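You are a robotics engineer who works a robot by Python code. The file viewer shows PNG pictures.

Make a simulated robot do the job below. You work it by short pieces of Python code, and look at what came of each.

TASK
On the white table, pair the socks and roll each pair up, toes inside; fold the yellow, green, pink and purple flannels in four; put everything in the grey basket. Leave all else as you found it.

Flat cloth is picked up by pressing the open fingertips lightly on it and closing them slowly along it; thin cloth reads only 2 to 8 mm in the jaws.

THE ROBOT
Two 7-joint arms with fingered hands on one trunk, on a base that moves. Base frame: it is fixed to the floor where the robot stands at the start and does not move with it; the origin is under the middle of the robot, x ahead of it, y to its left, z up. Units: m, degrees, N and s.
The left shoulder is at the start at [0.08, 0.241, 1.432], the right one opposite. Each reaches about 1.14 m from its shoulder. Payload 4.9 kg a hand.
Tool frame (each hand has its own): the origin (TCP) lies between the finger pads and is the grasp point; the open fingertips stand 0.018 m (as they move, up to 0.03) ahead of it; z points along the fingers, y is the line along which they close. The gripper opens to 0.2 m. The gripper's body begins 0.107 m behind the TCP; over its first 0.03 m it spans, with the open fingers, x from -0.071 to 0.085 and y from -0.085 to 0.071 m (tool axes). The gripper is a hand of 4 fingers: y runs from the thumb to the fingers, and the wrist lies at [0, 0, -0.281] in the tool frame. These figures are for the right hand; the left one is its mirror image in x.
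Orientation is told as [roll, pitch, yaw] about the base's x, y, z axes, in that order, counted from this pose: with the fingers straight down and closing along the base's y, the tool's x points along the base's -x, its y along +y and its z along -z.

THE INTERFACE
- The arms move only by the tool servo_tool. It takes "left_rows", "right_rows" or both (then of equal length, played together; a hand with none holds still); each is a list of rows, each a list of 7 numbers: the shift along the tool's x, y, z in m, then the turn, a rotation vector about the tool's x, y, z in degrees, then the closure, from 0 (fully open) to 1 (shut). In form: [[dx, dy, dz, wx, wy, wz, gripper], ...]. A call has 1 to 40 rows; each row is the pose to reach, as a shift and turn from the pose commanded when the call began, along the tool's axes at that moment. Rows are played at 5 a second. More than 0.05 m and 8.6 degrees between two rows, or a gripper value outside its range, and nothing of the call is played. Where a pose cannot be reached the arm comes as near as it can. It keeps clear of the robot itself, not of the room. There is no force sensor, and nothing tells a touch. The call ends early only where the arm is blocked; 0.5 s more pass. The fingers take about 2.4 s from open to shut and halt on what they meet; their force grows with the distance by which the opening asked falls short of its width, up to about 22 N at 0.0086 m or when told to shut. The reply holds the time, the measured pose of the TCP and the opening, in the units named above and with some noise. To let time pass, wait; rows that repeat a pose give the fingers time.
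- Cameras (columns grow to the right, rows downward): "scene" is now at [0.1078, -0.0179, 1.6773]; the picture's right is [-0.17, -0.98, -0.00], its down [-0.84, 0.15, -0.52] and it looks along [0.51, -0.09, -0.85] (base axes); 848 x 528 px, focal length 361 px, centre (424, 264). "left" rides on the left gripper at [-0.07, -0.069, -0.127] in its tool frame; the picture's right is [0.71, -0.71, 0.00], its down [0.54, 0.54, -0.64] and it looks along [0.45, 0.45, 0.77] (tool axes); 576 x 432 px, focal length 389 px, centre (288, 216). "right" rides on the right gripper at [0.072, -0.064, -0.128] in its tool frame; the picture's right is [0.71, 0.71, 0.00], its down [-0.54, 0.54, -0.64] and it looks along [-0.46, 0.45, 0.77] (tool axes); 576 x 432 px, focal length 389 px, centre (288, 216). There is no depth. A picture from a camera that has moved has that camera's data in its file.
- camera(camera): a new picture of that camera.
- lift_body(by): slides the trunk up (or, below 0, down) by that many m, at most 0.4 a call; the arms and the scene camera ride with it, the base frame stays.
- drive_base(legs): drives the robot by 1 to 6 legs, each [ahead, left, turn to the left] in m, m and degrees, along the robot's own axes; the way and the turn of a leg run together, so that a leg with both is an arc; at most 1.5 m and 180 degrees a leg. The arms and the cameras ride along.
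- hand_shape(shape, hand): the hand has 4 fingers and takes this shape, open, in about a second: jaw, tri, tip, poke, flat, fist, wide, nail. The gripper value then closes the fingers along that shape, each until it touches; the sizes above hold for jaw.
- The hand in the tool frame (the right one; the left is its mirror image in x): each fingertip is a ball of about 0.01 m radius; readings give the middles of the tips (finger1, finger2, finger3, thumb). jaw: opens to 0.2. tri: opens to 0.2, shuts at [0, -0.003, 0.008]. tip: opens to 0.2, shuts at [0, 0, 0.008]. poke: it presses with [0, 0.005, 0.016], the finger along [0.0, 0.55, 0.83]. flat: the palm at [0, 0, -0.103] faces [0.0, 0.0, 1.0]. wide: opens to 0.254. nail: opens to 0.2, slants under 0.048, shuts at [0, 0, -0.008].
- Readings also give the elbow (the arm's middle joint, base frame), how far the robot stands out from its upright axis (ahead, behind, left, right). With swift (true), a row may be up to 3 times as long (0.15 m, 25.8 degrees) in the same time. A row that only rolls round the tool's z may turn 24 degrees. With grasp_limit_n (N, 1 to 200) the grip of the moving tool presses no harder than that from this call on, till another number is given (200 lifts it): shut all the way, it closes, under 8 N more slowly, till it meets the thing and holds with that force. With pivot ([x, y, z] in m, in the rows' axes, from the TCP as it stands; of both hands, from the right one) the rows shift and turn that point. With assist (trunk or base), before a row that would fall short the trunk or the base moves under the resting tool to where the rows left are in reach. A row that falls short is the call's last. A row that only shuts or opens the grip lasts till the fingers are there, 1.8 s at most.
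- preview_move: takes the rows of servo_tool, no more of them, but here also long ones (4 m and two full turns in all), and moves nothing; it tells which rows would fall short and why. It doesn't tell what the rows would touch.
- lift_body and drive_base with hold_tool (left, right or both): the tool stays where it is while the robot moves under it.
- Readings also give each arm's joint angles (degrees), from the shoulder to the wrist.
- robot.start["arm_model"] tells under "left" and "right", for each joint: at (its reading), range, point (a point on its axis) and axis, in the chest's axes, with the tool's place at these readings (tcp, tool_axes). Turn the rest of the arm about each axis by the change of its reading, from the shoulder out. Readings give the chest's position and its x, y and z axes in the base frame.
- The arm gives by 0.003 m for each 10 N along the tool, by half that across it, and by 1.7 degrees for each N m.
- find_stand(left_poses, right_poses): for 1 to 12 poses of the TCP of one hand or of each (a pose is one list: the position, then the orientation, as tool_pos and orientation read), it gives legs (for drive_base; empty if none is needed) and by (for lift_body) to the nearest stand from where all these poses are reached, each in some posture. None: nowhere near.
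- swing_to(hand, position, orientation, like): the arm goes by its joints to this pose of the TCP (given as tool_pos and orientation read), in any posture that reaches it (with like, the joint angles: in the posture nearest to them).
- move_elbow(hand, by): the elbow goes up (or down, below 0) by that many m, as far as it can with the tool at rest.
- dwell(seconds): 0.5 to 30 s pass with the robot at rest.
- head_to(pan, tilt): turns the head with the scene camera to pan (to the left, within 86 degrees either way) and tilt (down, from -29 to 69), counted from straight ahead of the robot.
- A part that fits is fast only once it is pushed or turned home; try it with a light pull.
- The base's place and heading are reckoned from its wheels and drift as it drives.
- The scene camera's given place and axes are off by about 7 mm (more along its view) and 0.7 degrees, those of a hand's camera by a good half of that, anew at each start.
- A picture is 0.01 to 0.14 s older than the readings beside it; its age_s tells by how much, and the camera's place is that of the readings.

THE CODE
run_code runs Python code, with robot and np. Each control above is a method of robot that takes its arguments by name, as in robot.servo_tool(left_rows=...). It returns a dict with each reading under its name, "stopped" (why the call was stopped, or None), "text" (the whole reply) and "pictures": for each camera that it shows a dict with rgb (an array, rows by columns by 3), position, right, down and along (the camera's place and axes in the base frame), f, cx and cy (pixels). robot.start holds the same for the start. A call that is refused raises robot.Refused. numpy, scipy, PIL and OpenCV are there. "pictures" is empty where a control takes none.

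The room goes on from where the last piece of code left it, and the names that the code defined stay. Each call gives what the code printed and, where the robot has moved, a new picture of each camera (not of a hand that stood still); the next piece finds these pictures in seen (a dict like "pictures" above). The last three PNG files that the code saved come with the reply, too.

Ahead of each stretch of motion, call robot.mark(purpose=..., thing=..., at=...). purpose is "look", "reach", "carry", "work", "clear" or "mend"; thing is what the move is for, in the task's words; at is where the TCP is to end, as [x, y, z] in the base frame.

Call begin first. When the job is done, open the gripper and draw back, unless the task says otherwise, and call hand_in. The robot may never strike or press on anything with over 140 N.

Request:
begin()

```text
The code runs in /workdir/runs/start0.
time: 0.0
left_tool_pos: [0.492, 0.0713, 1.2995]
left_orientation: [0.1, 0.1, 0.0]
left_opening: 0.2
left_shape: jaw
left_fingertips: [[-0.1096, -0.0006, 0.0079], [0.0001, 0.1098, 0.0079], [0.1106, 0.0004, 0.0072], [0.0005, -0.1097, 0.0081]]
left_joint angles: [-76.5, 83.4, 63.5, 126.3, -100.6, -115.1, 39.5]
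left_elbow: [0.22, -0.185, 1.399]
right_tool_pos: [0.6085, -0.4205, 1.3611]
right_orientation: [0.1, 0.1, 0.1]
right_opening: 0.2
right_shape: jaw
right_fingertips: [[0.1089, 0.0001, 0.0078], [-0.0003, 0.1093, 0.0081], [-0.1084, 0.0, 0.0072], [-0.0001, -0.1097, 0.0084]]
right_joint angles: [65.4, 91.6, -63.3, 104.8, 98.8, -115.3, -48.5]
right_elbow: [0.299, -0.632, 1.463]
trunk travel left (down, up): [-0.45, 0.39]
robot x, y, heading: [0.0021, -0.001, -0.0]
stands out: [0.73, 0.3, 0.33, 0.72]
chest position: [0.0053, -0.0045, 1.432]
chest axes: [[1.0, 0.0, -0.0037], [0.0, 1.0, 0.0032], [0.0037, -0.0032, 1.0]]
head pan, tilt: [-10.0, 58.4]
at 0 s; pictures: scene, right, left
```

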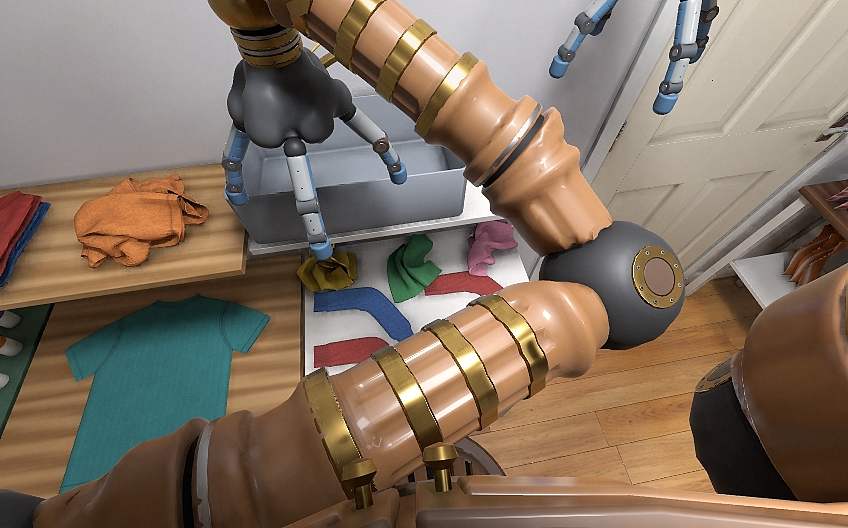

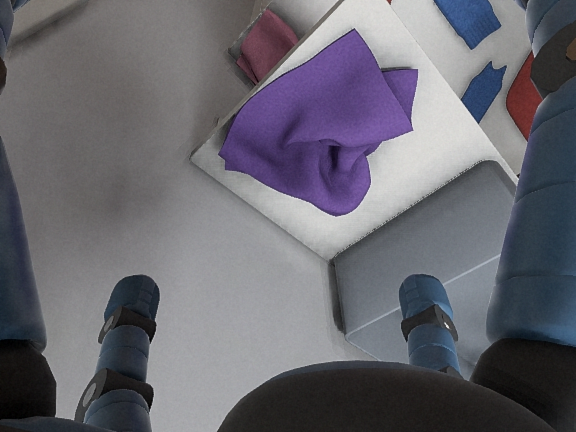

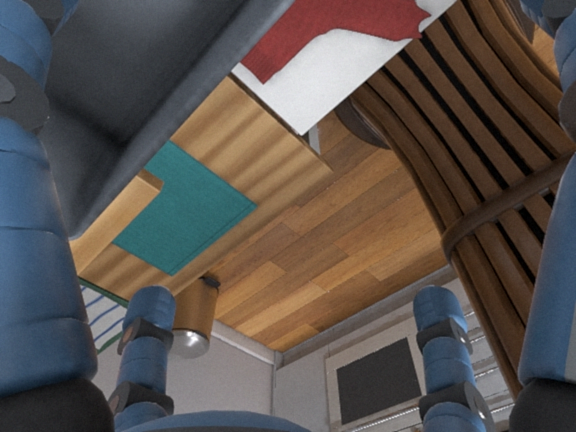

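```python
import json
from PIL import Image
print(robot.start.keys())
print(robot.start['text'])
print(json.dumps(robot.start['arm_model'],default=str))
for k,p in robot.start['pictures'].items():
    print(k,{a:(b if a!='rgb' else b.shape) for a,b in p.items()})
im=Image.fromarray(robot.start['pictures']['scene']['rgb'])
im.resize((1696,1056),Image.LANCZOS).save('s0.png')
print([m for m in dir(robot) if not m.startswith('_')])
```

```text
dict_keys(['stopped', 'text', 'time', 'left_tool_pos', 'left_orientation', 'left_opening', 'left_shape', 'left_fingertips', 'left_joint angles', 'left_elbow', 'right_tool_pos', 'right_orientation', 'right_opening', 'right_shape', 'right_fingertips', 'right_joint angles', 'right_elbow', 'trunk travel left (down, up)', 'robot x, y, heading', 'stands out', 'chest position', 'chest axes', 'head pan, tilt', 'pictures', 'arm_model'])
time: 0.0
left_tool_pos: [0.492, 0.0713, 1.2995]
left_orientation: [0.1, 0.1, 0.0]
left_opening: 0.2
left_shape: jaw
left_fingertips: [[-0.1096, -0.0006, 0.0079], [0.0001, 0.1098, 0.0079], [0.1106, 0.0004, 0.0072], [0.0005, -0.1097, 0.0081]]
left_joint angles: [-76.5, 83.4, 63.5, 126.3, -100.6, -115.1, 39.5]
left_elbow: [0.22, -0.185, 1.399]
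right_tool_pos: [0.6085, -0.4205, 1.3611]
right_orientation: [0.1, 0.1, 0.1]
right_opening: 0.2
right_shape: jaw
right_fingertips: [[0.1089, 0.0001, 0.0078], [-0.0003, 0.1093, 0.0081], [-0.1084, 0.0, 0.0072], [-0.0001, -0.1097, 0.0084]]
right_joint angles: [65.4, 91.6, -63.3, 104.8, 98.8, -115.3, -48.5]
right_elbow: [0.299, -0.632, 1.463]
trunk travel left (down, up): [-0.45, 0.39]
robot x, y, heading: [0.0021, -0.001, -0.0]
stands out: [0.73, 0.3, 0.33, 0.72]
chest position: [0.0053, -0.0045, 1.432]
chest axes: [[1.0, 0.0, -0.0037], [0.0, 1.0, 0.0032], [0.0037, -0.0032, 1.0]]
head pan, tilt: [-10.0, 58.4]
{"left": {"at": [-76.53, 83.44, 63.5, 126.27, -100.63, -115.13, 39.47], "range": [[-107.0, 107.0], [-66.0, 124.0], [-147.0, 147.0], [2.0, 147.0], [-164.0, 164.0], [-115.0, 115.0], [-172.0, 172.0]], "point": [[0.0743, 0.2458, 0.11], [0.0747, 0.2455, -0.0003], [0.1058, 0.1158, -0.0152], [0.2149, -0.1801, -0.0312], [0.3198, -0.1158, 0.0321], [0.4806, 0.0809, 0.1514], [0.4811, 0.0806, 0.0814]], "axis": [[-0.0037, 0.0032, 1.0], [-0.9725, -0.2329, -0.0028], [-0.2318, 0.9665, 0.1104], [-0.4133, -0.2006, 0.8882], [-0.5728, -0.701, -0.4248], [0.772, -0.6356, 0.008], [-0.0063, 0.0049, 1.0]], "slides": [false, false, false, false, false, false, false], "tcp": [0.4824, 0.0795, -0.1293], "tool_axes": [[-1.0, 0.0, -0.0063], [0.0001, 1.0, -0.0049], [0.0063, -0.0049, -1.0]]}, "right": {"at": [65.44, 91.6, -63.29, 104.79, 98.81, -115.27, -48.48], "range": [[-107.0, 107.0], [-66.0, 124.0], [-147.0, 147.0], [2.0, 147.0], [-164.0, 164.0], [-115.0, 115.0], [-172.0, 172.0]], "point": [[0.0743, -0.2361, 0.1115], [0.0747, -0.2364, 0.0012], [0.1305, -0.3584, 0.0055], [0.2938, -0.6271, 0.0343], [0.4079, -0.5797, 0.0969], [0.5968, -0.4103, 0.217], [0.5972, -0.4107, 0.147]], "axis": [[0.0037, -0.0032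, -1.0], [-0.9096, -0.4156, -0.002], [0.4153, -0.9091, 0.0324], [-0.4224, -0.1612, 0.8919], [0.673, 0.6034, 0.4278], [0.6647, -0.7471, 0.0082], [0.0062, -0.0054, -1.0]], "slides": [false, false, false, false, false, false, false], "tcp": [0.5985, -0.4118, -0.0637], "tool_axes": [[-1.0, -0.0024, -0.0062], [-0.0024, 1.0, -0.0054], [0.0062, -0.0054, -1.0]]}}
scene {'position': array([ 0.1078, -0.0179,  1.6773]), 'right': array([-0.1739, -0.9848, -0.0025]), 'down': array([-0.8404,  0.1497, -0.5209]), 'along': array([ 0.5133, -0.0885, -0.8536]), 'f': 360.6, 'cx': 424.0, 'cy': 264.0, 'age_s': 0.02, 'rgb': (528, 848, 3)}
right {'position': array([ 0.5366, -0.4858,  1.4884]), 'right': array([-0.7081,  0.7061,  0.0021]), 'down': array([0.5412, 0.5408, 0.644 ]), 'along': array([ 0.4535,  0.4571, -0.7651]), 'f': 389.1, 'cx': 288.0, 'cy': 216.0, 'age_s': 0.04, 'rgb': (432, 576, 3)}
left {'position': array([5.6180e-01, 9.0000e-04, 1.4257e+00]), 'right': array([-0.7067, -0.7075, -0.0018]), 'down': array([-0.5424,  0.5401,  0.6435]), 'along': array([-0.4543,  0.4557, -0.7654]), 'f': 389.1, 'cx': 288.0, 'cy': 216.0, 'age_s': 0.042, 'rgb': (432, 576, 3)}
['Refused', 'start']
at 0 s; pictures: s0.png
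```

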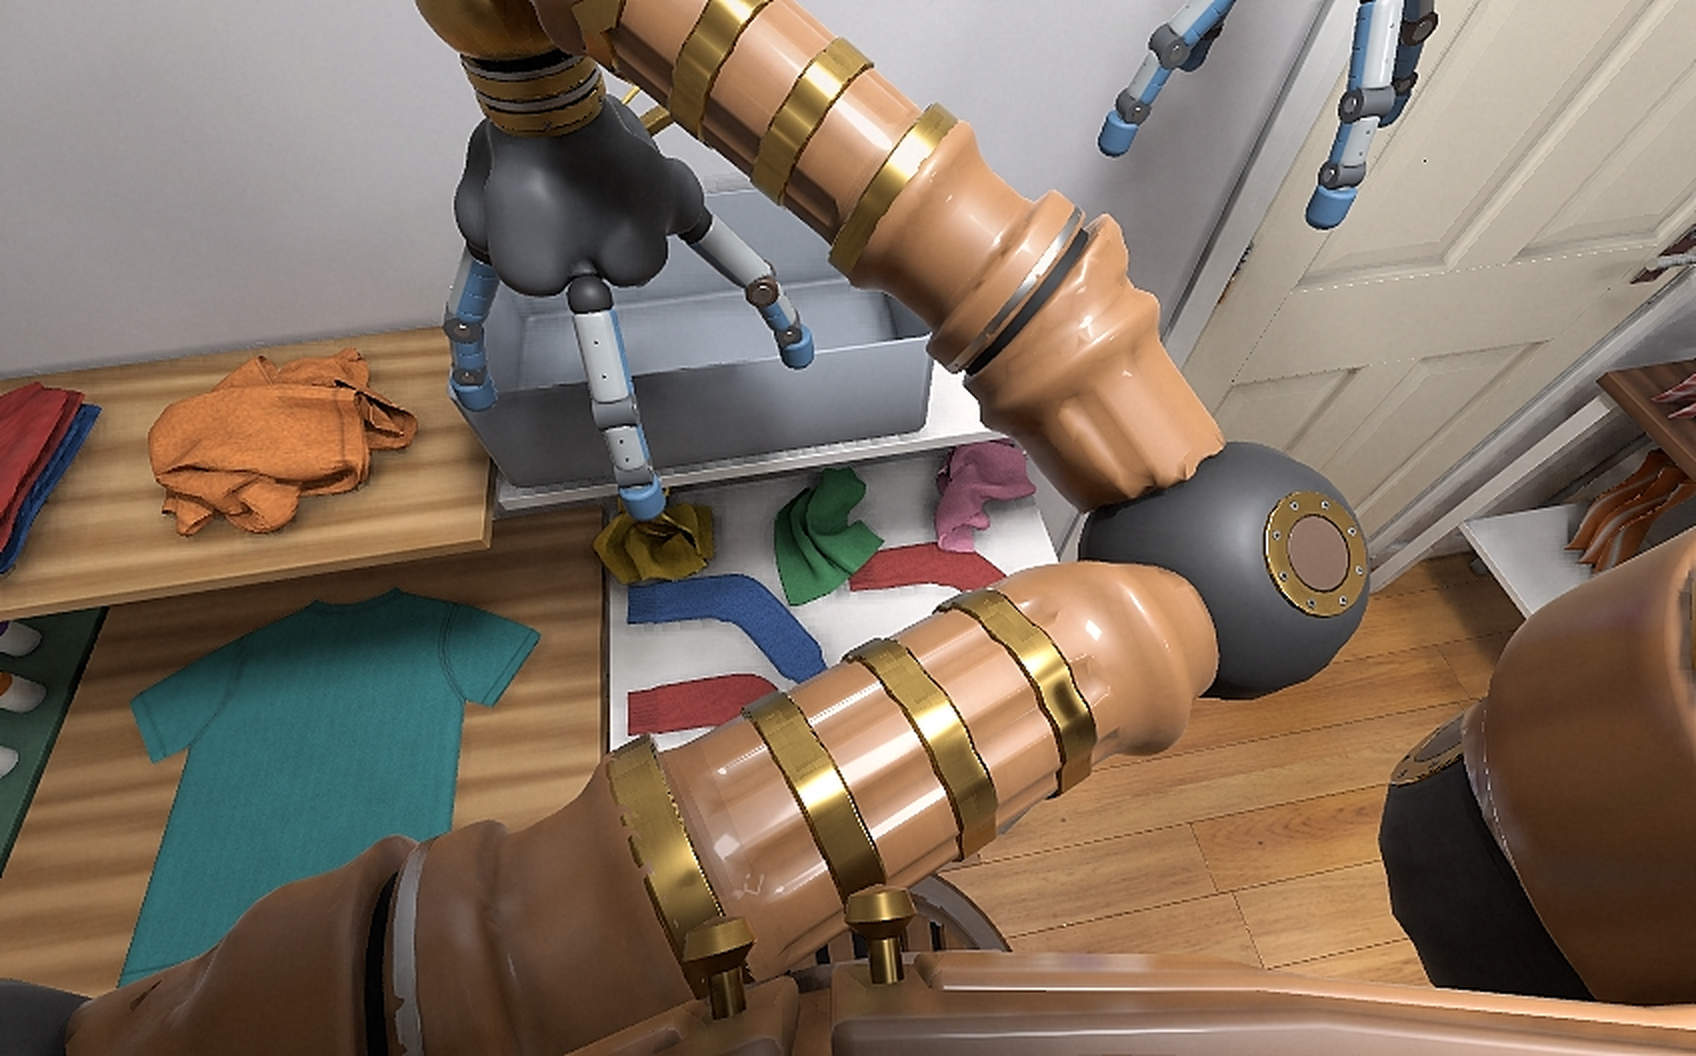

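```python
import cv2
from scipy.spatial.transform import Rotation as Rot
np.set_printoptions(precision=4,suppress=True,linewidth=160)
def ray(p,u,v):
    d=np.array(p['along'])+np.array(p['right'])*(u-p['cx'])/p['f']+np.array(p['down'])*(v-p['cy'])/p['f']
    return np.array(p['position']),d/np.linalg.norm(d)
def onz(p,u,v,z):
    o,d=ray(p,u,v); return o+d*(z-o[2])/d[2]
def proj(p,X):
    r=np.asarray(X,float)-np.array(p['position'])
    z=r@np.array(p['along'])
    return np.stack([p['cx']+p['f']*(r@np.array(p['right']))/z,p['cy']+p['f']*(r@np.array(p['down']))/z],-1)
def tri(*obs):
    A=np.zeros((3,3));b=np.zeros(3);rs=[]
    for p,u,v in obs:
        o,d=ray(p,u,v);M=np.eye(3)-np.outer(d,d);A+=M;b+=M@o;rs.append((M,o))
    X=np.linalg.solve(A,b)
    return X,[round(float(np.linalg.norm(M@(X-o))),4) for M,o in rs]
def save(p,name,box=None,k=2):
    a=p['rgb'] if isinstance(p,dict) else p
    im=Image.fromarray(np.asarray(a).astype(np.uint8))
    if box: im=im.crop(box)
    im.resize((int(im.width*k),int(im.height*k)),Image.LANCZOS).save(name)
P0=robot.start['pictures']
S,L,R=P0['scene'],P0['left'],P0['right']
print(tri((S,314.5,367),(L,263,84)))
print(tri((S,314.5,346),(L,240,63)))
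save(L,'l.png',k=2.5);save(R,'r.png',k=2.5)
```

```text
(array([0.4083, 0.2166, 0.7548]), [0.0011, 0.0011])
(array([0.4614, 0.2143, 0.7625]), [0.0018, 0.0018])
at 0 s; pictures: l.png, r.png
```

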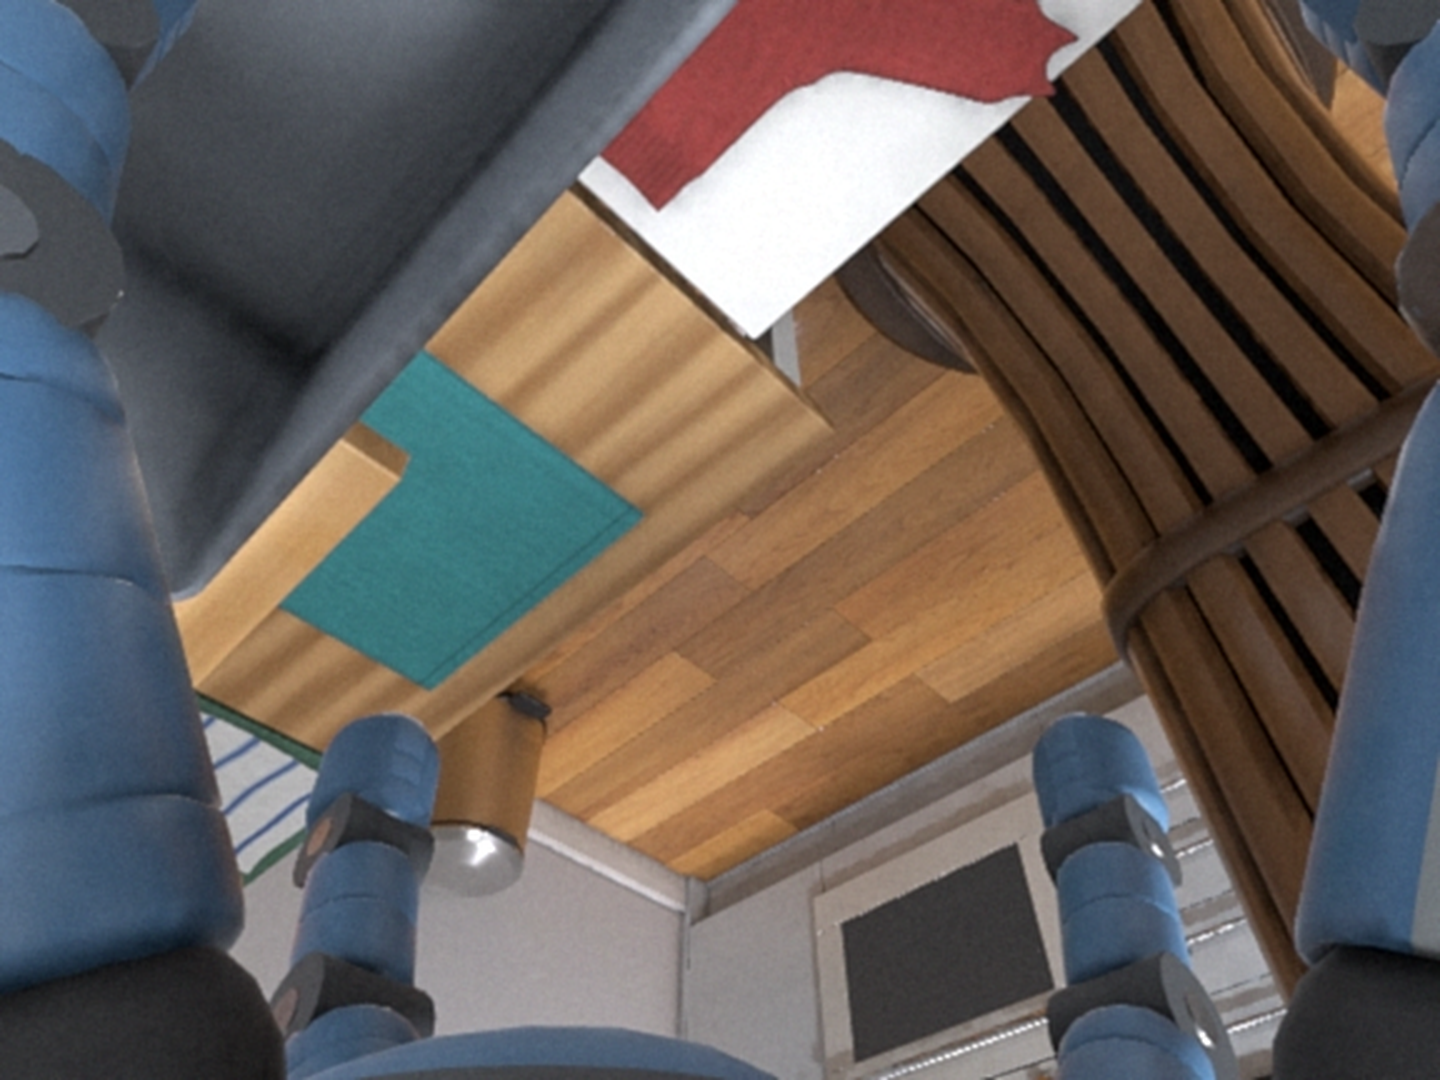

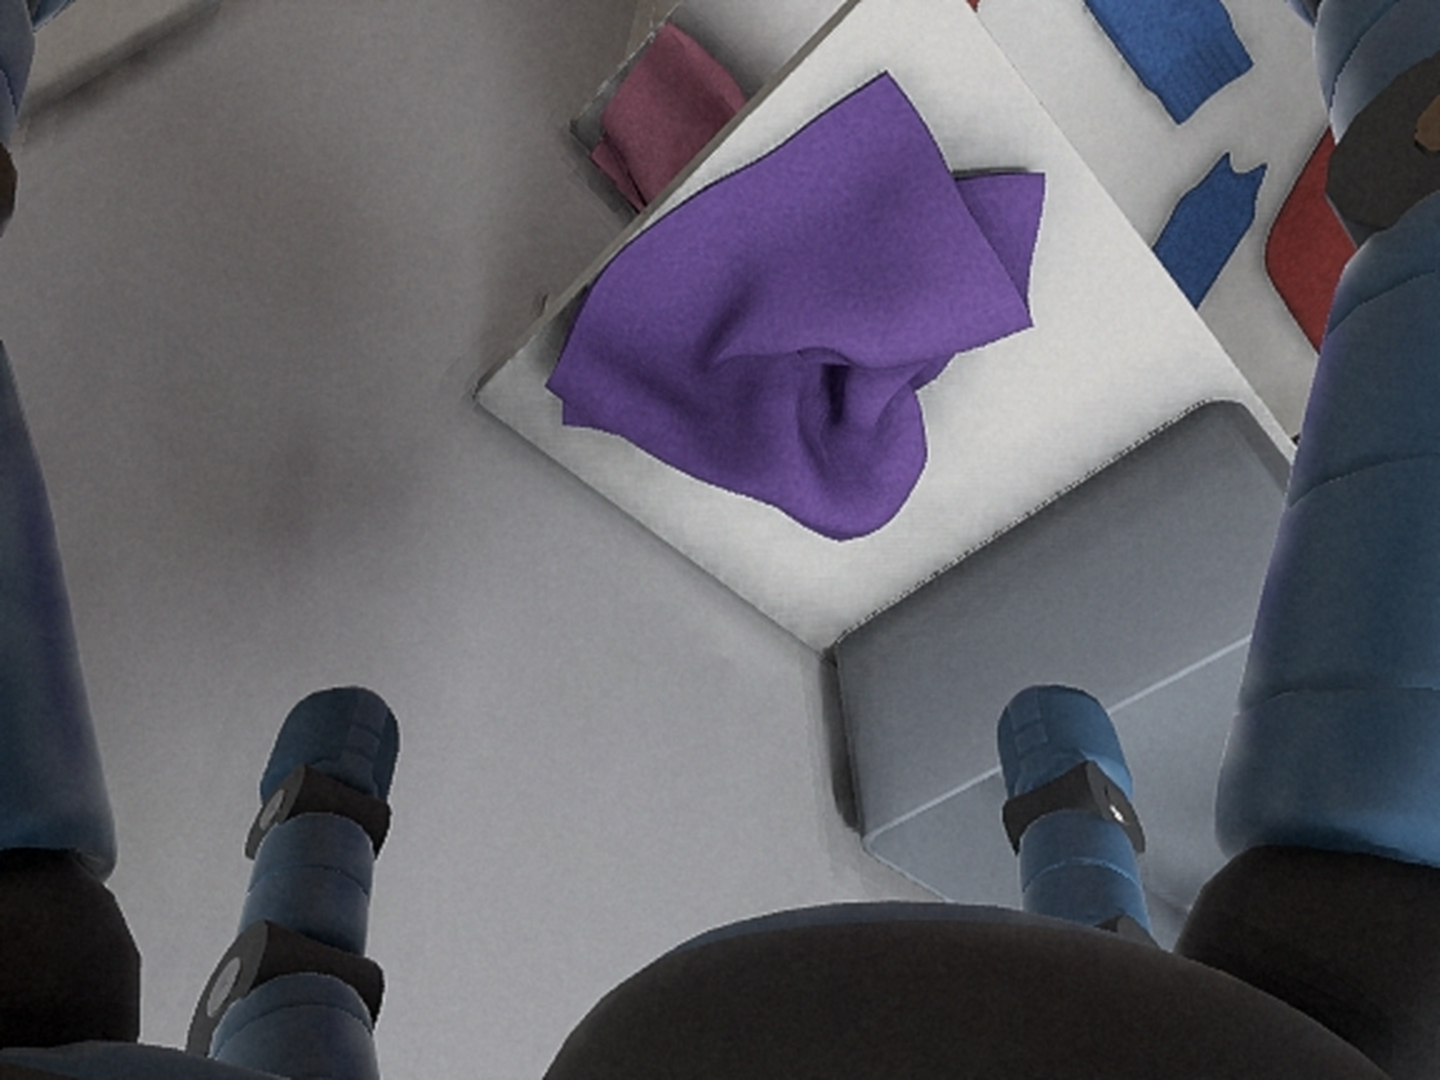

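```python
print('basket front right bottom',tri((S,461,215),(R,490,161)))
for n,(p,u,v) in dict(tabNL=(L,301,135),tabBR=(R,228,51),pinkR=(R,267,10),bluecuff=(R,500,26),bluecuff2=(R,472,49),bluetoe=(R,491,62),tR=(S,531,282),tR2=(S,512,222),tl=(S,304,375),tl2=(S,303,262),yel=(S,328,272),gr=(S,412,265),pk=(S,490,245)).items():
    print(n,onz(p,u,v,0.755))
for z in (1.0,1.05,1.1,1.15):
    print(z,onz(R,191,160,z),onz(R,333,262,z),onz(R,390,0,z),onz(R,516,176,z),onz(S,250,248,z),onz(S,495,217,z))
```

```text
basket front right bottom (array([ 0.5403, -0.1664,  1.1225]), [0.0005, 0.0005])
tabNL [0.2896 0.2392 0.755 ]
tabBR [ 0.7719 -0.4018  0.755 ]
pinkR [ 0.6726 -0.3978  0.755 ]
bluecuff [ 0.4029 -0.0929  0.755 ]
bluecuff2 [ 0.4565 -0.0919  0.755 ]
bluetoe [ 0.4429 -0.0457  0.755 ]
tR [ 0.5476 -0.4089  0.755 ]
tR2 [ 0.7688 -0.4203  0.755 ]
tl [0.3923 0.2418 0.755 ]
tl2 [0.7332 0.2438 0.755 ]
yel [0.6849 0.1709 0.755 ]
gr [ 0.6653 -0.0776  0.755 ]
pk [ 0.6944 -0.3266  0.755 ]
1.0 [ 0.8508 -0.3702  1.    ] [ 0.8455 -0.0584  1.    ] [ 0.5224 -0.3369  1.    ] [ 0.5266 -0.0061  1.    ] [0.626  0.2925 1.    ] [ 0.6149 -0.278   1.    ]
1.05 [ 0.8186 -0.382   1.05  ] [ 0.8139 -0.1022  1.05  ] [ 0.5239 -0.3522  1.05  ] [ 0.5276 -0.0552  1.05  ] [0.5878 0.2696 1.05  ] [ 0.5774 -0.2588  1.05  ]
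1.1 [ 0.7865 -0.3938  1.1   ] [ 0.7822 -0.1459  1.1   ] [ 0.5253 -0.3674  1.1   ] [ 0.5286 -0.1043  1.1   ] [0.5495 0.2467 1.1   ] [ 0.54   -0.2396  1.1   ]
1.15 [ 0.7543 -0.4057  1.15  ] [ 0.7506 -0.1897  1.15  ] [ 0.5268 -0.3827  1.15  ] [ 0.5296 -0.1534  1.15  ] [0.5112 0.2238 1.15  ] [ 0.5026 -0.2204  1.15  ]
at 0 s; pictures: none, as the robot has not moved
```

```python
for z in (1.22,1.25,1.27,1.29):
    print(z,'R back',onz(R,346,335,z),'R mid',onz(R,499,255,z),'S fr',onz(S,466,168,z),'S fl',onz(S,226,195,z), 'S mid',onz(S,350,184,z))
AM=robot.start['arm_model']
def fk_chest(h,q):
    m=AM[h];T=np.eye(4);pts=[];axs=[]
    for i in range(7):
        a=np.array(m['axis'][i]);a/=np.linalg.norm(a);p=np.array(m['point'][i])
        pts.append(T[:3,:3]@p+T[:3,3]);axs.append(T[:3,:3]@a)
        Rm=Rot.from_rotvec(a*np.radians(q[i]-m['at'][i])).as_matrix()
        E=np.eye(4);E[:3,:3]=Rm;E[:3,3]=p-Rm@p
        T=T@E
    tcp=T[:3,:3]@np.array(m['tcp'])+T[:3,3]
    Rt=T[:3,:3]@np.array(m['tool_axes']).T
    return tcp,Rt,np.array(pts),np.array(axs)
st=robot.start
def fk(h,q,s=None):
    s=s or st
    C=np.array(s['chest axes']).T;c=np.array(s['chest position'])
    t,Rt,pts,axs=fk_chest(h,q)
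    return C@t+c,C@Rt,pts@C.T+c,axs@C.T
for h in('left','right'):
    print(fk(h,st[h+'_joint angles'])[:3])
    print('zero',fk(h,[0,0,0,0,0,0,0]))
```

```text
1.22 R back [ 0.7793 -0.1418  1.22  ] R mid [ 0.5841 -0.1426  1.22  ] S fr [ 0.5661 -0.1733  1.22  ] S fl [0.5755 0.2395 1.22  ] S mid [0.5638 0.0319 1.22  ]
1.25 R back [ 0.7522 -0.1803  1.25  ] R mid [ 0.5788 -0.181   1.25  ] S fr [ 0.536  -0.1631  1.25  ] S fl [0.5448 0.2226 1.25  ] S mid [0.5339 0.0287 1.25  ]
1.27 R back [ 0.7341 -0.2059  1.27  ] R mid [ 0.5752 -0.2066  1.27  ] S fr [ 0.516  -0.1563  1.27  ] S fl [0.5243 0.2114 1.27  ] S mid [0.5139 0.0265 1.27  ]
1.29 R back [ 0.716  -0.2315  1.29  ] R mid [ 0.5717 -0.2321  1.29  ] S fr [ 0.4959 -0.1495  1.29  ] S fl [0.5039 0.2001 1.29  ] S mid [0.494  0.0243 1.29  ]
(array([0.4874, 0.0758, 1.301 ]), array([[-1.    , -0.0012,  0.0032],
       [-0.0013,  1.    , -0.0011],
       [-0.0032, -0.0011, -1.    ]]), array([[ 0.08  ,  0.2409,  1.5425],
       [ 0.08  ,  0.241 ,  1.4322],
       [ 0.1111,  0.1114,  1.4167],
       [ 0.2203, -0.1844,  1.3991],
       [ 0.3254, -0.1202,  1.4623],
       [ 0.4864,  0.0762,  1.5817],
       [ 0.4867,  0.0762,  1.5117]]))
zero (array([0.0801, 0.2409, 0.2915]), array([[ 0.0001,  1.    ,  0.    ],
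       [ 1.    , -0.0002,  0.0001],
       [ 0.0001,  0.    , -1.    ]]), array([[0.08  , 0.2409, 1.5425],
       [0.08  , 0.241 , 1.4322],
       [0.0799, 0.2409, 1.298 ],
       [0.1213, 0.2409, 0.985 ],
       [0.08  , 0.2409, 0.8529],
       [0.0801, 0.2409, 0.5722],
       [0.0801, 0.2409, 0.5022]]), array([[ 0.    ,  0.    ,  1.    ],
       [-0.    , -1.    ,  0.0001],
       [ 0.0001,  0.    ,  1.    ],
       [-0.    , -1.    ,  0.    ],
       [ 0.    , -0.    ,  1.    ],
       [-0.    , -1.    , -0.0001],
       [-0.    , -0.0001,  1.    ]]))
(array([ 0.6036, -0.4158,  1.3647]), array([[-1.    , -0.0035,  0.0021],
       [-0.0035,  1.    , -0.0028],
       [-0.0021, -0.0028, -1.    ]]), array([[ 0.08  , -0.241 ,  1.5425],
       [ 0.08  , -0.2409,  1.4322],
       [ 0.1359, -0.3629,  1.4359],
       [ 0.2995, -0.6316,  1.4632],
       [ 0.4138, -0.5842,  1.5255],
       [ 0.603 , -0.4151,  1.6454],
       [ 0.6031, -0.4153,  1.5754]]))
zero (array([ 0.0798, -0.2409,  0.2913]), array([[-0.0001,  1.    , -0.    ],
       [ 1.    ,  0.0001,  0.0001],
       [ 0.0001, -0.    , -1.    ]]), array([[ 0.08  , -0.241 ,  1.5425],
       [ 0.08  , -0.2409,  1.4322],
       [ 0.0799, -0.2409,  1.2979],
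       [ 0.1213, -0.2409,  0.9849],
       [ 0.0798, -0.2409,  0.8527],
       [ 0.0798, -0.2409,  0.572 ],
       [ 0.0798, -0.2409,  0.502 ]]), array([[-0.    , -0.    , -1.    ],
       [-0.0001, -1.    ,  0.    ],
       [ 0.    , -0.    , -1.    ],
       [-0.    , -1.    ,  0.    ],
       [-0.0001, -0.    , -1.    ],
       [ 0.0001, -1.    , -0.    ],
       [-0.    ,  0.0001, -1.    ]]))
at 0 s; pictures: none, as the robot has not moved
```

```python
from scipy.optimize import least_squares
R0=np.diag([-1.,1,-1])
def ori2R(o): return Rot.from_euler('xyz',o,degrees=True).as_matrix()@R0
def R2ori(Rm): return Rot.from_matrix(Rm@R0.T).as_euler('xyz',degrees=True)
LIM=np.array(AM['left']['range'])
def ik(h,pos,Rm,q0,elbow=None,s=None,w=0.02):
    pos=np.array(pos,float)
    def f(q):
        t,Rt,pts,_=fk(h,q,s)
        r=[(t-pos)*10,Rot.from_matrix(Rt@Rm.T).as_rotvec()*3]
        r.append((pts[3]-elbow)*w*10 if elbow is not None else (q-q0)*1e-4)
        return np.concatenate(r)
    q0=np.clip(np.array(q0,float),LIM[:,0]+1e-3,LIM[:,1]-1e-3)
    r=least_squares(f,q0,bounds=(LIM[:,0],LIM[:,1]),x_scale=50,max_nfev=100)
    t,Rt,pts,_=fk(h,r.x,s)
    return r.x,np.linalg.norm(t-pos),np.degrees(np.linalg.norm(Rot.from_matrix(Rt@Rm.T).as_rotvec())),pts[3]
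BOX={'shelf':([0.522,-0.41,1.09],[0.78,0.245,1.125]),'basket':([0.53,-0.175,1.12],[0.765,0.23,1.25]),'wshelf':([0.475,0.245,1.08],[0.78,1.3,1.13]),
     'wall':([0.775,-2,0],[1.0,2,3]),'table':([0.29,-0.41,0.70],[0.78,0.245,0.755]),'wtable':([0.17,0.245,0.70],[0.78,1.1,0.76])}
def bdist(P,b):
    lo,hi=np.array(b[0]),np.array(b[1]);d=np.maximum(np.maximum(lo-P,P-hi),0);return np.linalg.norm(d,axis=-1)
def spheres(h,q,s=None,fing=0.11):
    t,Rt,pts,_=fk(h,q,s);out=[]
    for a in np.linspace(0,1,8): out.append((pts[1]*(1-a)+pts[3]*a,0.07,'upper'))
    for a in np.linspace(0,1,8): out.append((pts[3]*(1-a)+pts[5]*a,0.065-0.015*a,'fore'))
    out.append((t+Rt@[0,0,-0.22],0.04,'neck'));out.append((t+Rt@[0,0,-0.14],0.07,'palm'))
    out.append((t+Rt@[0.072*(1 if h=='right' else -1),-0.066,-0.128],0.025,'cam'))
    if fing:
        for d in ([1,0],[-1,0],[0,1],[0,-1]): out.append((t+Rt@[d[0]*fing,d[1]*fing,0.008],0.012,'tip'))
    return out
def clear(h,q,s=None,fing=0.11,skip=()):
    best=(9,'','')
    for c,r,n in spheres(h,q,s,fing):
        for k,b in BOX.items():
            if k in skip: continue
            d=bdist(c,b)-r
            if d<best[0]: best=(round(float(d),3),n,k)
    return best
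q0=np.array(st['left_joint angles'])
for pos,ori in [((0.30,0.40,1.05),(0,0,-90)),((0.30,0.38,1.0),(0,0,-45)),((0.33,0.42,1.25),(0,0,-90))]:
  for g in ([40,30,-40,110,0,-100,0],[70,60,-70,120,60,-100,0],[0,10,0,100,0,-100,0]):
    q,e,er,el=ik('left',pos,ori2R(ori),g,elbow=np.array([0.0,0.6,1.2]))
    print(pos,q.round(0),round(e,4),round(er,1),el,clear('left',q))
```

```text
(0.3, 0.4, 1.05) [ 107.  -38.  -68.  147.  -50. -115.  -74.] 0.0685 10.0 [0.1935 0.0015 1.0695] (0.071, 'palm', 'wshelf')
(0.3, 0.4, 1.05) [ 107.   75. -105.  147.   72.  -95.   41.] 0.0197 3.4 [-0.0071  0.6629  1.3053] (0.059, 'tip', 'wshelf')
(0.3, 0.4, 1.05) [ -69.  -59.   80.  147.   68. -111.   35.] 0.0197 3.4 [-0.0176  0.6108  1.1966] (0.059, 'tip', 'wshelf')
(0.3, 0.38, 1.0) [ 107.  -39.  -62.  147.  -43. -115.  -30.] 0.0374 5.0 [ 0.1937 -0.0058  1.0745] (0.086, 'palm', 'wshelf')
(0.3, 0.38, 1.0) [ 107.   70. -114.  147.   62.  -94.   88.] 0.0143 2.3 [-0.0054  0.6495  1.2665] (0.09, 'palm', 'wshelf')
(0.3, 0.38, 1.0) [ -68.  -61.   68.  147.   58. -104.   83.] 0.0143 2.3 [-0.025   0.611   1.2002] (0.09, 'palm', 'wshelf')
(0.33, 0.42, 1.25) [ -78.  -66.  116.  147.  100. -115.   43.] 0.0274 9.0 [0.0297 0.6556 1.2668] (0.088, 'tip', 'wshelf')
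(0.33, 0.42, 1.25) [  97.   77.  -64.  147.  105. -115.   51.] 0.0013 0.2 [0.0663 0.6817 1.347 ] (0.105, 'tip', 'wshelf')
(0.33, 0.42, 1.25) [ -78.  -66.  116.  147.  100. -115.   43.] 0.0274 9.0 [0.0297 0.6556 1.2668] (0.088, 'tip', 'wshelf')
at 0 s; pictures: none, as the robot has not moved
```

```python
from scipy.spatial.transform import Slerp
CMD={h:(np.array(st[h+'_tool_pos']),ori2R(st[h+'_orientation'])) for h in('left','right')}
def rel(h,pos,Rm,g,base=None):
    p0,Rc=base or CMD[h]
    return [*map(float,Rc.T@(np.array(pos)-p0)),*map(float,np.degrees(Rot.from_matrix(Rc.T@Rm).as_rotvec())),float(g)]
rows=[rel('left',(0.33,0.0,1.30),ori2R((0,0,0)),0),rel('left',(0.33,0.05,1.0),ori2R((0,0,-20)),0),rel('left',(0.36,0.15,0.88),ori2R((0,0,-45)),0),rel('left',(0.33,0.38,0.88),ori2R((0,0,-70)),0)]
r=robot.preview_move(left_rows=rows)
print(r['text'])
print(r.keys())
```

```text
left hand would fall short: row 1, 2, 3, 4 (row 1: the arm would meet the other arm; short by 0.169 m and 0.0 degrees; another posture of the arm reaches the last pose; with assist the robot looks for a place from which the rows are in reach)
left fingertips at the last pose, as now bent (base frame): [[0.367, 0.277, 0.872], [0.433, 0.418, 0.872], [0.292, 0.484, 0.872], [0.226, 0.343, 0.872]]
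dict_keys(['stopped', 'text', 'left hand would fall short', 'left fingertips at the last pose, as now bent (base frame)', 'pictures'])
at 0 s; pictures: scene
```

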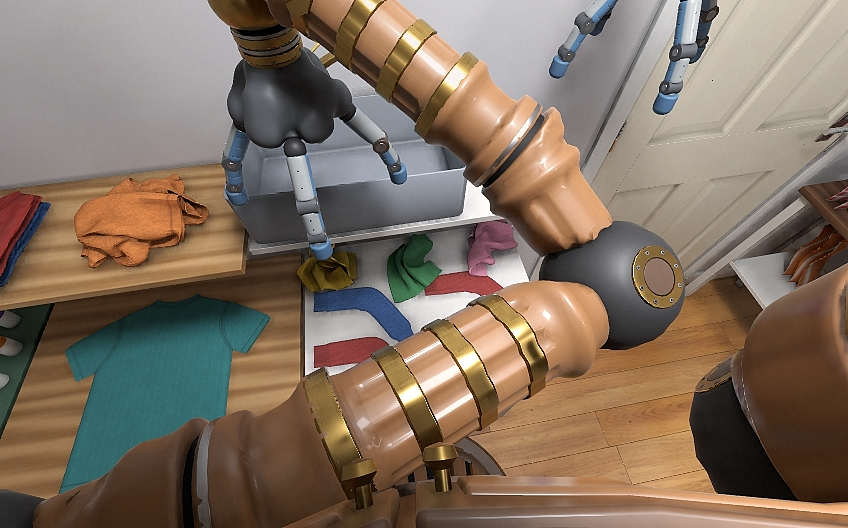

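```python
for path in ([((0.50,0.15,1.28),0),((0.50,0.2,0.92),-30),((0.48,0.42,0.90),-70)],
             [((0.50,0.42,1.28),-20),((0.48,0.42,0.90),-70)],
             [((0.50,0.3,1.0),-20),((0.48,0.42,0.90),-70)]):
    rows=[rel('left',p,ori2R((0,0,y)),0) for p,y in path]
    print(robot.preview_move(left_rows=rows)['text'])
def shifted(dx=0,dz=0,s0=None):
    s=dict(s0 or st);s['chest position']=list(np.array(s['chest position'])+[dx,0,dz]);return s
for dx in (-0.15,-0.2):
  s=shifted(dx)
  for pos in [(0.30,0.40,0.92),(0.30,0.40,1.0)]:
    for g,el in (([20,5,-20,105,0,-100,0],[0.0,0.3,1.0]),([60,30,-60,115,30,-100,0],[-0.05,0.45,1.05]),([-60,-30,60,115,30,-100,0],[-0.1,0.5,1.05])):
        q,e,er,elb=ik('left',pos,ori2R((0,0,-70)),g,elbow=np.array(el),s=s)
        a0=fk('left',q0,s)[0];dev=0;cl=(9,)
        for a in np.linspace(0.05,1,20):
            qq=q0+(q-q0)*a;t=fk('left',qq,s)[0]
            u=(pos-a0)/np.linalg.norm(pos-a0);dev=max(dev,np.linalg.norm((t-a0)-((t-a0)@u)*u));cl=min(cl,clear('left',qq,s))
        print(dx,pos,q.round(0),round(e,3),elb.round(2),'dev',round(dev,2),cl)
```

```text
every row is in reach
left fingertips at the last pose, as now bent (base frame): [[0.517, 0.317, 0.892], [0.583, 0.458, 0.892], [0.442, 0.524, 0.892], [0.376, 0.383, 0.892]]
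every row is in reach
left fingertips at the last pose, as now bent (base frame): [[0.517, 0.317, 0.892], [0.583, 0.458, 0.892], [0.442, 0.524, 0.892], [0.376, 0.383, 0.892]]
every row is in reach
left fingertips at the last pose, as now bent (base frame): [[0.517, 0.317, 0.892], [0.583, 0.458, 0.892], [0.442, 0.524, 0.892], [0.376, 0.383, 0.892]]
-0.15 (0.3, 0.4, 0.92) [ 107.  -22.  -72.  129.  -24. -115.  -28.] 0.019 [0.01 0.1  1.01] dev 0.38 (0.03, 'tip', 'wshelf')
-0.15 (0.3, 0.4, 0.92) [ 107.  -22.  -72.  129.  -24. -115.  -28.] 0.019 [0.01 0.1  1.01] dev 0.38 (0.03, 'tip', 'wshelf')
-0.15 (0.3, 0.4, 0.92) [ -79.  -35.   81.  126.   38. -114.   38.] 0.0 [-0.08  0.49  1.06] dev 0.18 (-0.005, 'tip', 'shelf')
-0.15 (0.3, 0.4, 1.0) [ 107.  -29.  -75.  138.  -34. -115.  -35.] 0.045 [0.03 0.06 1.04] dev 0.34 (0.068, 'tip', 'wshelf')
-0.15 (0.3, 0.4, 1.0) [  93.   47.  -93.  131.   54. -115.   51.] 0.0 [-0.05  0.57  1.13] dev 0.47 (-0.012, 'tip', 'wshelf')
-0.15 (0.3, 0.4, 1.0) [ -87.  -47.   87.  131.   54. -115.   51.] 0.0 [-0.05  0.57  1.13] dev 0.2 (0.004, 'tip', 'shelf')
-0.2 (0.3, 0.4, 0.92) [  90.   33.  -89.  120.   37. -115.   36.] 0.0 [-0.08  0.48  1.06] dev 0.45 (-0.006, 'tip', 'wshelf')
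-0.2 (0.3, 0.4, 0.92) [  90.   33.  -89.  120.   37. -115.   36.] 0.0 [-0.08  0.48  1.06] dev 0.45 (-0.006, 'tip', 'wshelf')
-0.2 (0.3, 0.4, 0.92) [ -90.  -34.   90.  120.   38. -114.   37.] 0.0 [-0.08  0.49  1.06] dev 0.2 (0.061, 'tip', 'shelf')
-0.2 (0.3, 0.4, 1.0) [ 107.  -22.  -80.  134.  -27. -115.  -25.] 0.056 [-0.03  0.1   1.01] dev 0.35 (0.071, 'tip', 'wshelf')
-0.2 (0.3, 0.4, 1.0) [  85.   47.  -87.  125.   54. -115.   50.] 0.0 [-0.05  0.56  1.13] dev 0.46 (-0.008, 'tip', 'wshelf')
-0.2 (0.3, 0.4, 1.0) [ -95.  -47.   93.  125.   54. -115.   50.] 0.0 [-0.05  0.56  1.13] dev 0.22 (0.065, 'tip', 'shelf')
at 0 s; pictures: scene
```

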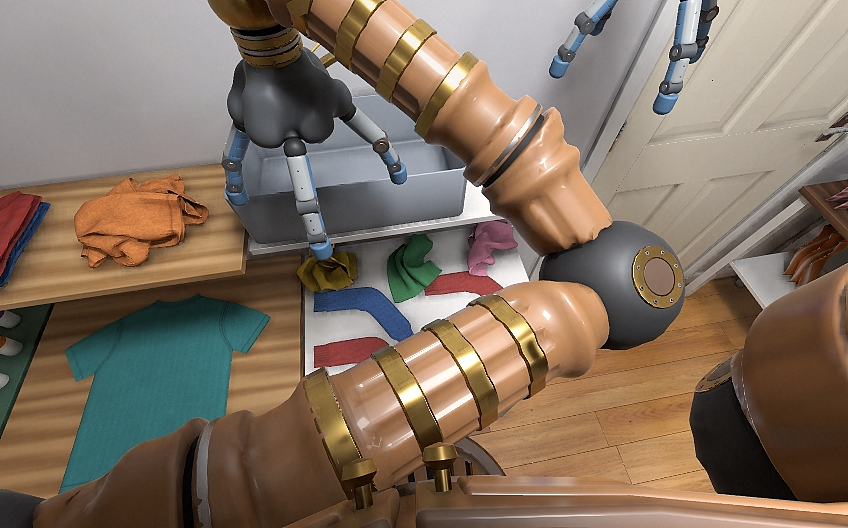

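```python
LAST={'r':st}
def sync(r,hands=('left','right')):
    LAST['r']={**LAST['r'],**{k:v for k,v in r.items() if k!='pictures'}}
    for h in hands:
        if h+'_tool_pos' in r: CMD[h]=(np.array(r[h+'_tool_pos']),ori2R(r[h+'_orientation']))
def show(r=None,hands=('left','right')):
    r=r or LAST['r']
    print('t',r.get('time'),'stopped',r.get('stopped'))
    for h in hands:
        if h+'_tool_pos' in r: print(h,r[h+'_tool_pos'],r[h+'_orientation'],'open',r[h+'_opening'],'q',r[h+'_joint angles'],'elb',r[h+'_elbow'])
robot.mark(purpose='reach',thing='socks on the white table (room for the arms to come down)',at=[0.32,0.07,1.30])
r=robot.drive_base(legs=[[-0.17,0,0]])
sync(r);print(r['text'])
```

```text
time: 2.1
left_tool_pos: [0.3196, 0.0707, 1.3001]
left_orientation: [0.1, 0.0, 0.0]
left_opening: 0.2
left_shape: jaw
left_fingertips: [[-0.1096, -0.0006, 0.0079], [0.0001, 0.1098, 0.0079], [0.1106, 0.0004, 0.0072], [0.0005, -0.1097, 0.0081]]
left_joint angles: [-76.5, 83.4, 63.5, 126.2, -100.7, -115.1, 39.5]
left_elbow: [0.049, -0.185, 1.399]
right_tool_pos: [0.4356, -0.4215, 1.3616]
right_orientation: [0.1, 0.0, 0.1]
right_opening: 0.2
right_shape: jaw
right_fingertips: [[0.1089, 0.0001, 0.0078], [-0.0003, 0.1093, 0.0081], [-0.1084, 0.0, 0.0072], [-0.0001, -0.1097, 0.0084]]
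right_joint angles: [65.5, 91.6, -63.3, 104.7, 98.8, -115.3, -48.5]
right_elbow: [0.128, -0.632, 1.463]
trunk travel left (down, up): [-0.45, 0.39]
robot x, y, heading: [-0.1724, -0.0017, -0.1]
stands out: [0.73, 0.3, 0.33, 0.72]
chest position: [-0.1676, -0.0049, 1.4321]
chest axes: [[1.0, -0.0006, -0.0025], [0.0006, 1.0, 0.0031], [0.0025, -0.0031, 1.0]]
head pan, tilt: [-10.0, 58.4]
at 2 s; pictures: scene, right, left
```

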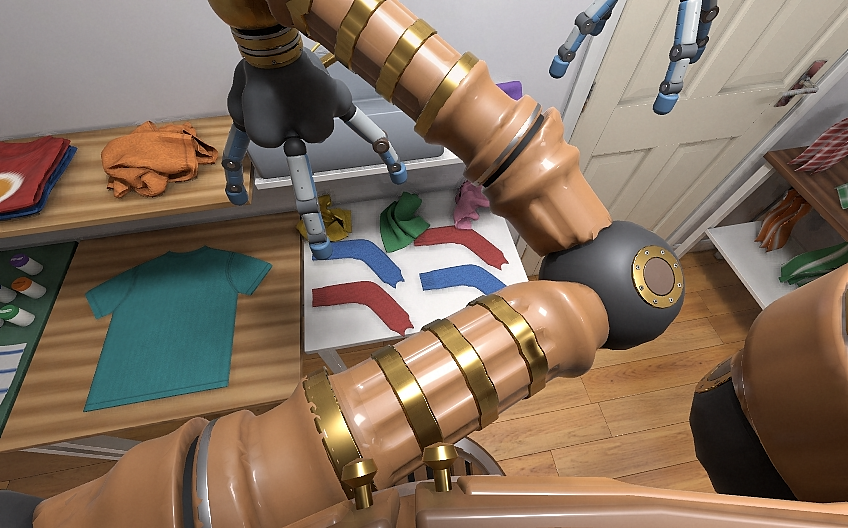

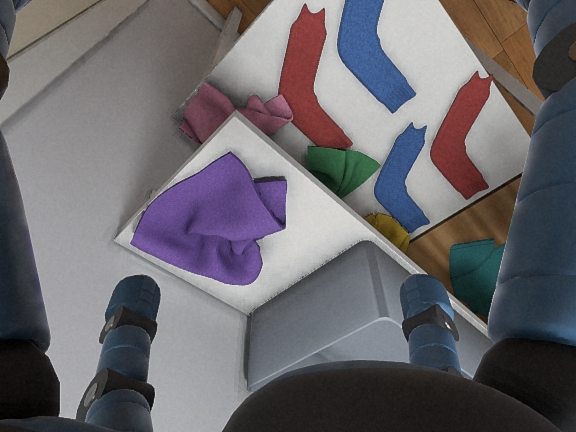

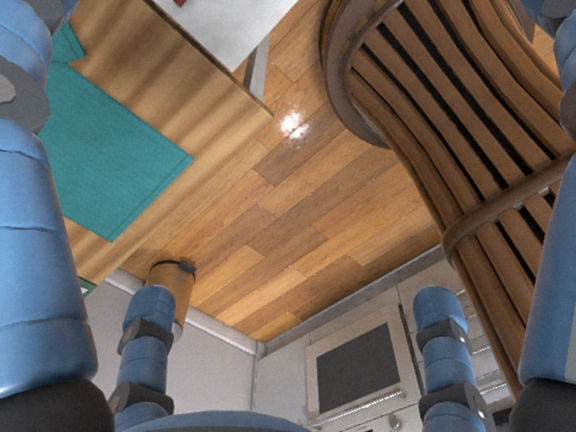

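```python
from PIL import ImageDraw
ZT=0.755
def topview(p,name=None,z=None,xr=(0.25,0.80),yr=(-0.46,0.30),res=0.0005,grid=0.05,marks=()):
    z=ZT if z is None else z
    xs=np.arange(xr[1],xr[0],-res);ys=np.arange(yr[1],yr[0],-res)
    X,Y=np.meshgrid(xs,ys,indexing='ij')
    W=np.stack([X,Y,np.full_like(X,z)],-1)
    uv=proj(p,W).astype(np.float32)
    uv[((W-np.array(p['position']))@np.array(p['along']))<0.01]=-10
    im=cv2.remap(np.ascontiguousarray(p['rgb']),uv[...,0]-0.5,uv[...,1]-0.5,cv2.INTER_CUBIC)
    if name:
        I=Image.fromarray(im).convert('RGB');d=ImageDraw.Draw(I,'RGBA')
        for x in np.arange(np.ceil(xr[0]/grid)*grid,xr[1],grid):
            r_=(xr[1]-x)/res;d.line([(0,r_),(I.width,r_)],fill=(255,255,0,90));d.text((2,r_+1),f'{x:.2f}',fill=(255,0,0,255),font_size=15)
        for y in np.arange(np.ceil(yr[0]/grid)*grid,yr[1],grid):
            c=(yr[1]-y)/res;d.line([(c,0),(c,I.height)],fill=(255,255,0,90));d.text((c+2,2),f'{y:.2f}',fill=(255,0,0,255),font_size=15)
        for m in marks:
            c,r_=(yr[1]-m[1])/res,(xr[1]-m[0])/res;d.ellipse([c-5,r_-5,c+5,r_+5],outline=(0,255,255,255),width=2)
        I.save(name)
    return im
P1=dict(seen)
topview(P1['scene'],'ts.png');topview(P1['right'],'tr.png')
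print(tri((P1['scene'],313,306),(S,314.5,367)),tri((P1['scene'],313,306),(P1['right'],467,198)))
print(tri((P1['scene'],422,290),(P1['right'],415,94)),tri((P1['scene'],419,274),(P1['right'],392,112)))
print(tri((R,500,26),(P1['right'],415,94)),tri((R,472,49),(P1['right'],392,112)))
```

```text
(array([0.4053, 0.2135, 0.7634]), [0.0003, 0.0003]) (array([0.4501, 0.2366, 0.7133]), [0.0186, 0.0186])
(array([ 0.4049, -0.0935,  0.7559]), [0.0002, 0.0002]) (array([ 0.4586, -0.0939,  0.7556]), [0.0003, 0.0003])
(array([ 0.4043, -0.0971,  0.7627]), [0.0001, 0.0001]) (array([ 0.4574, -0.0973,  0.7632]), [0.0009, 0.0009])
at 2 s; pictures: ts.png, tr.png
```

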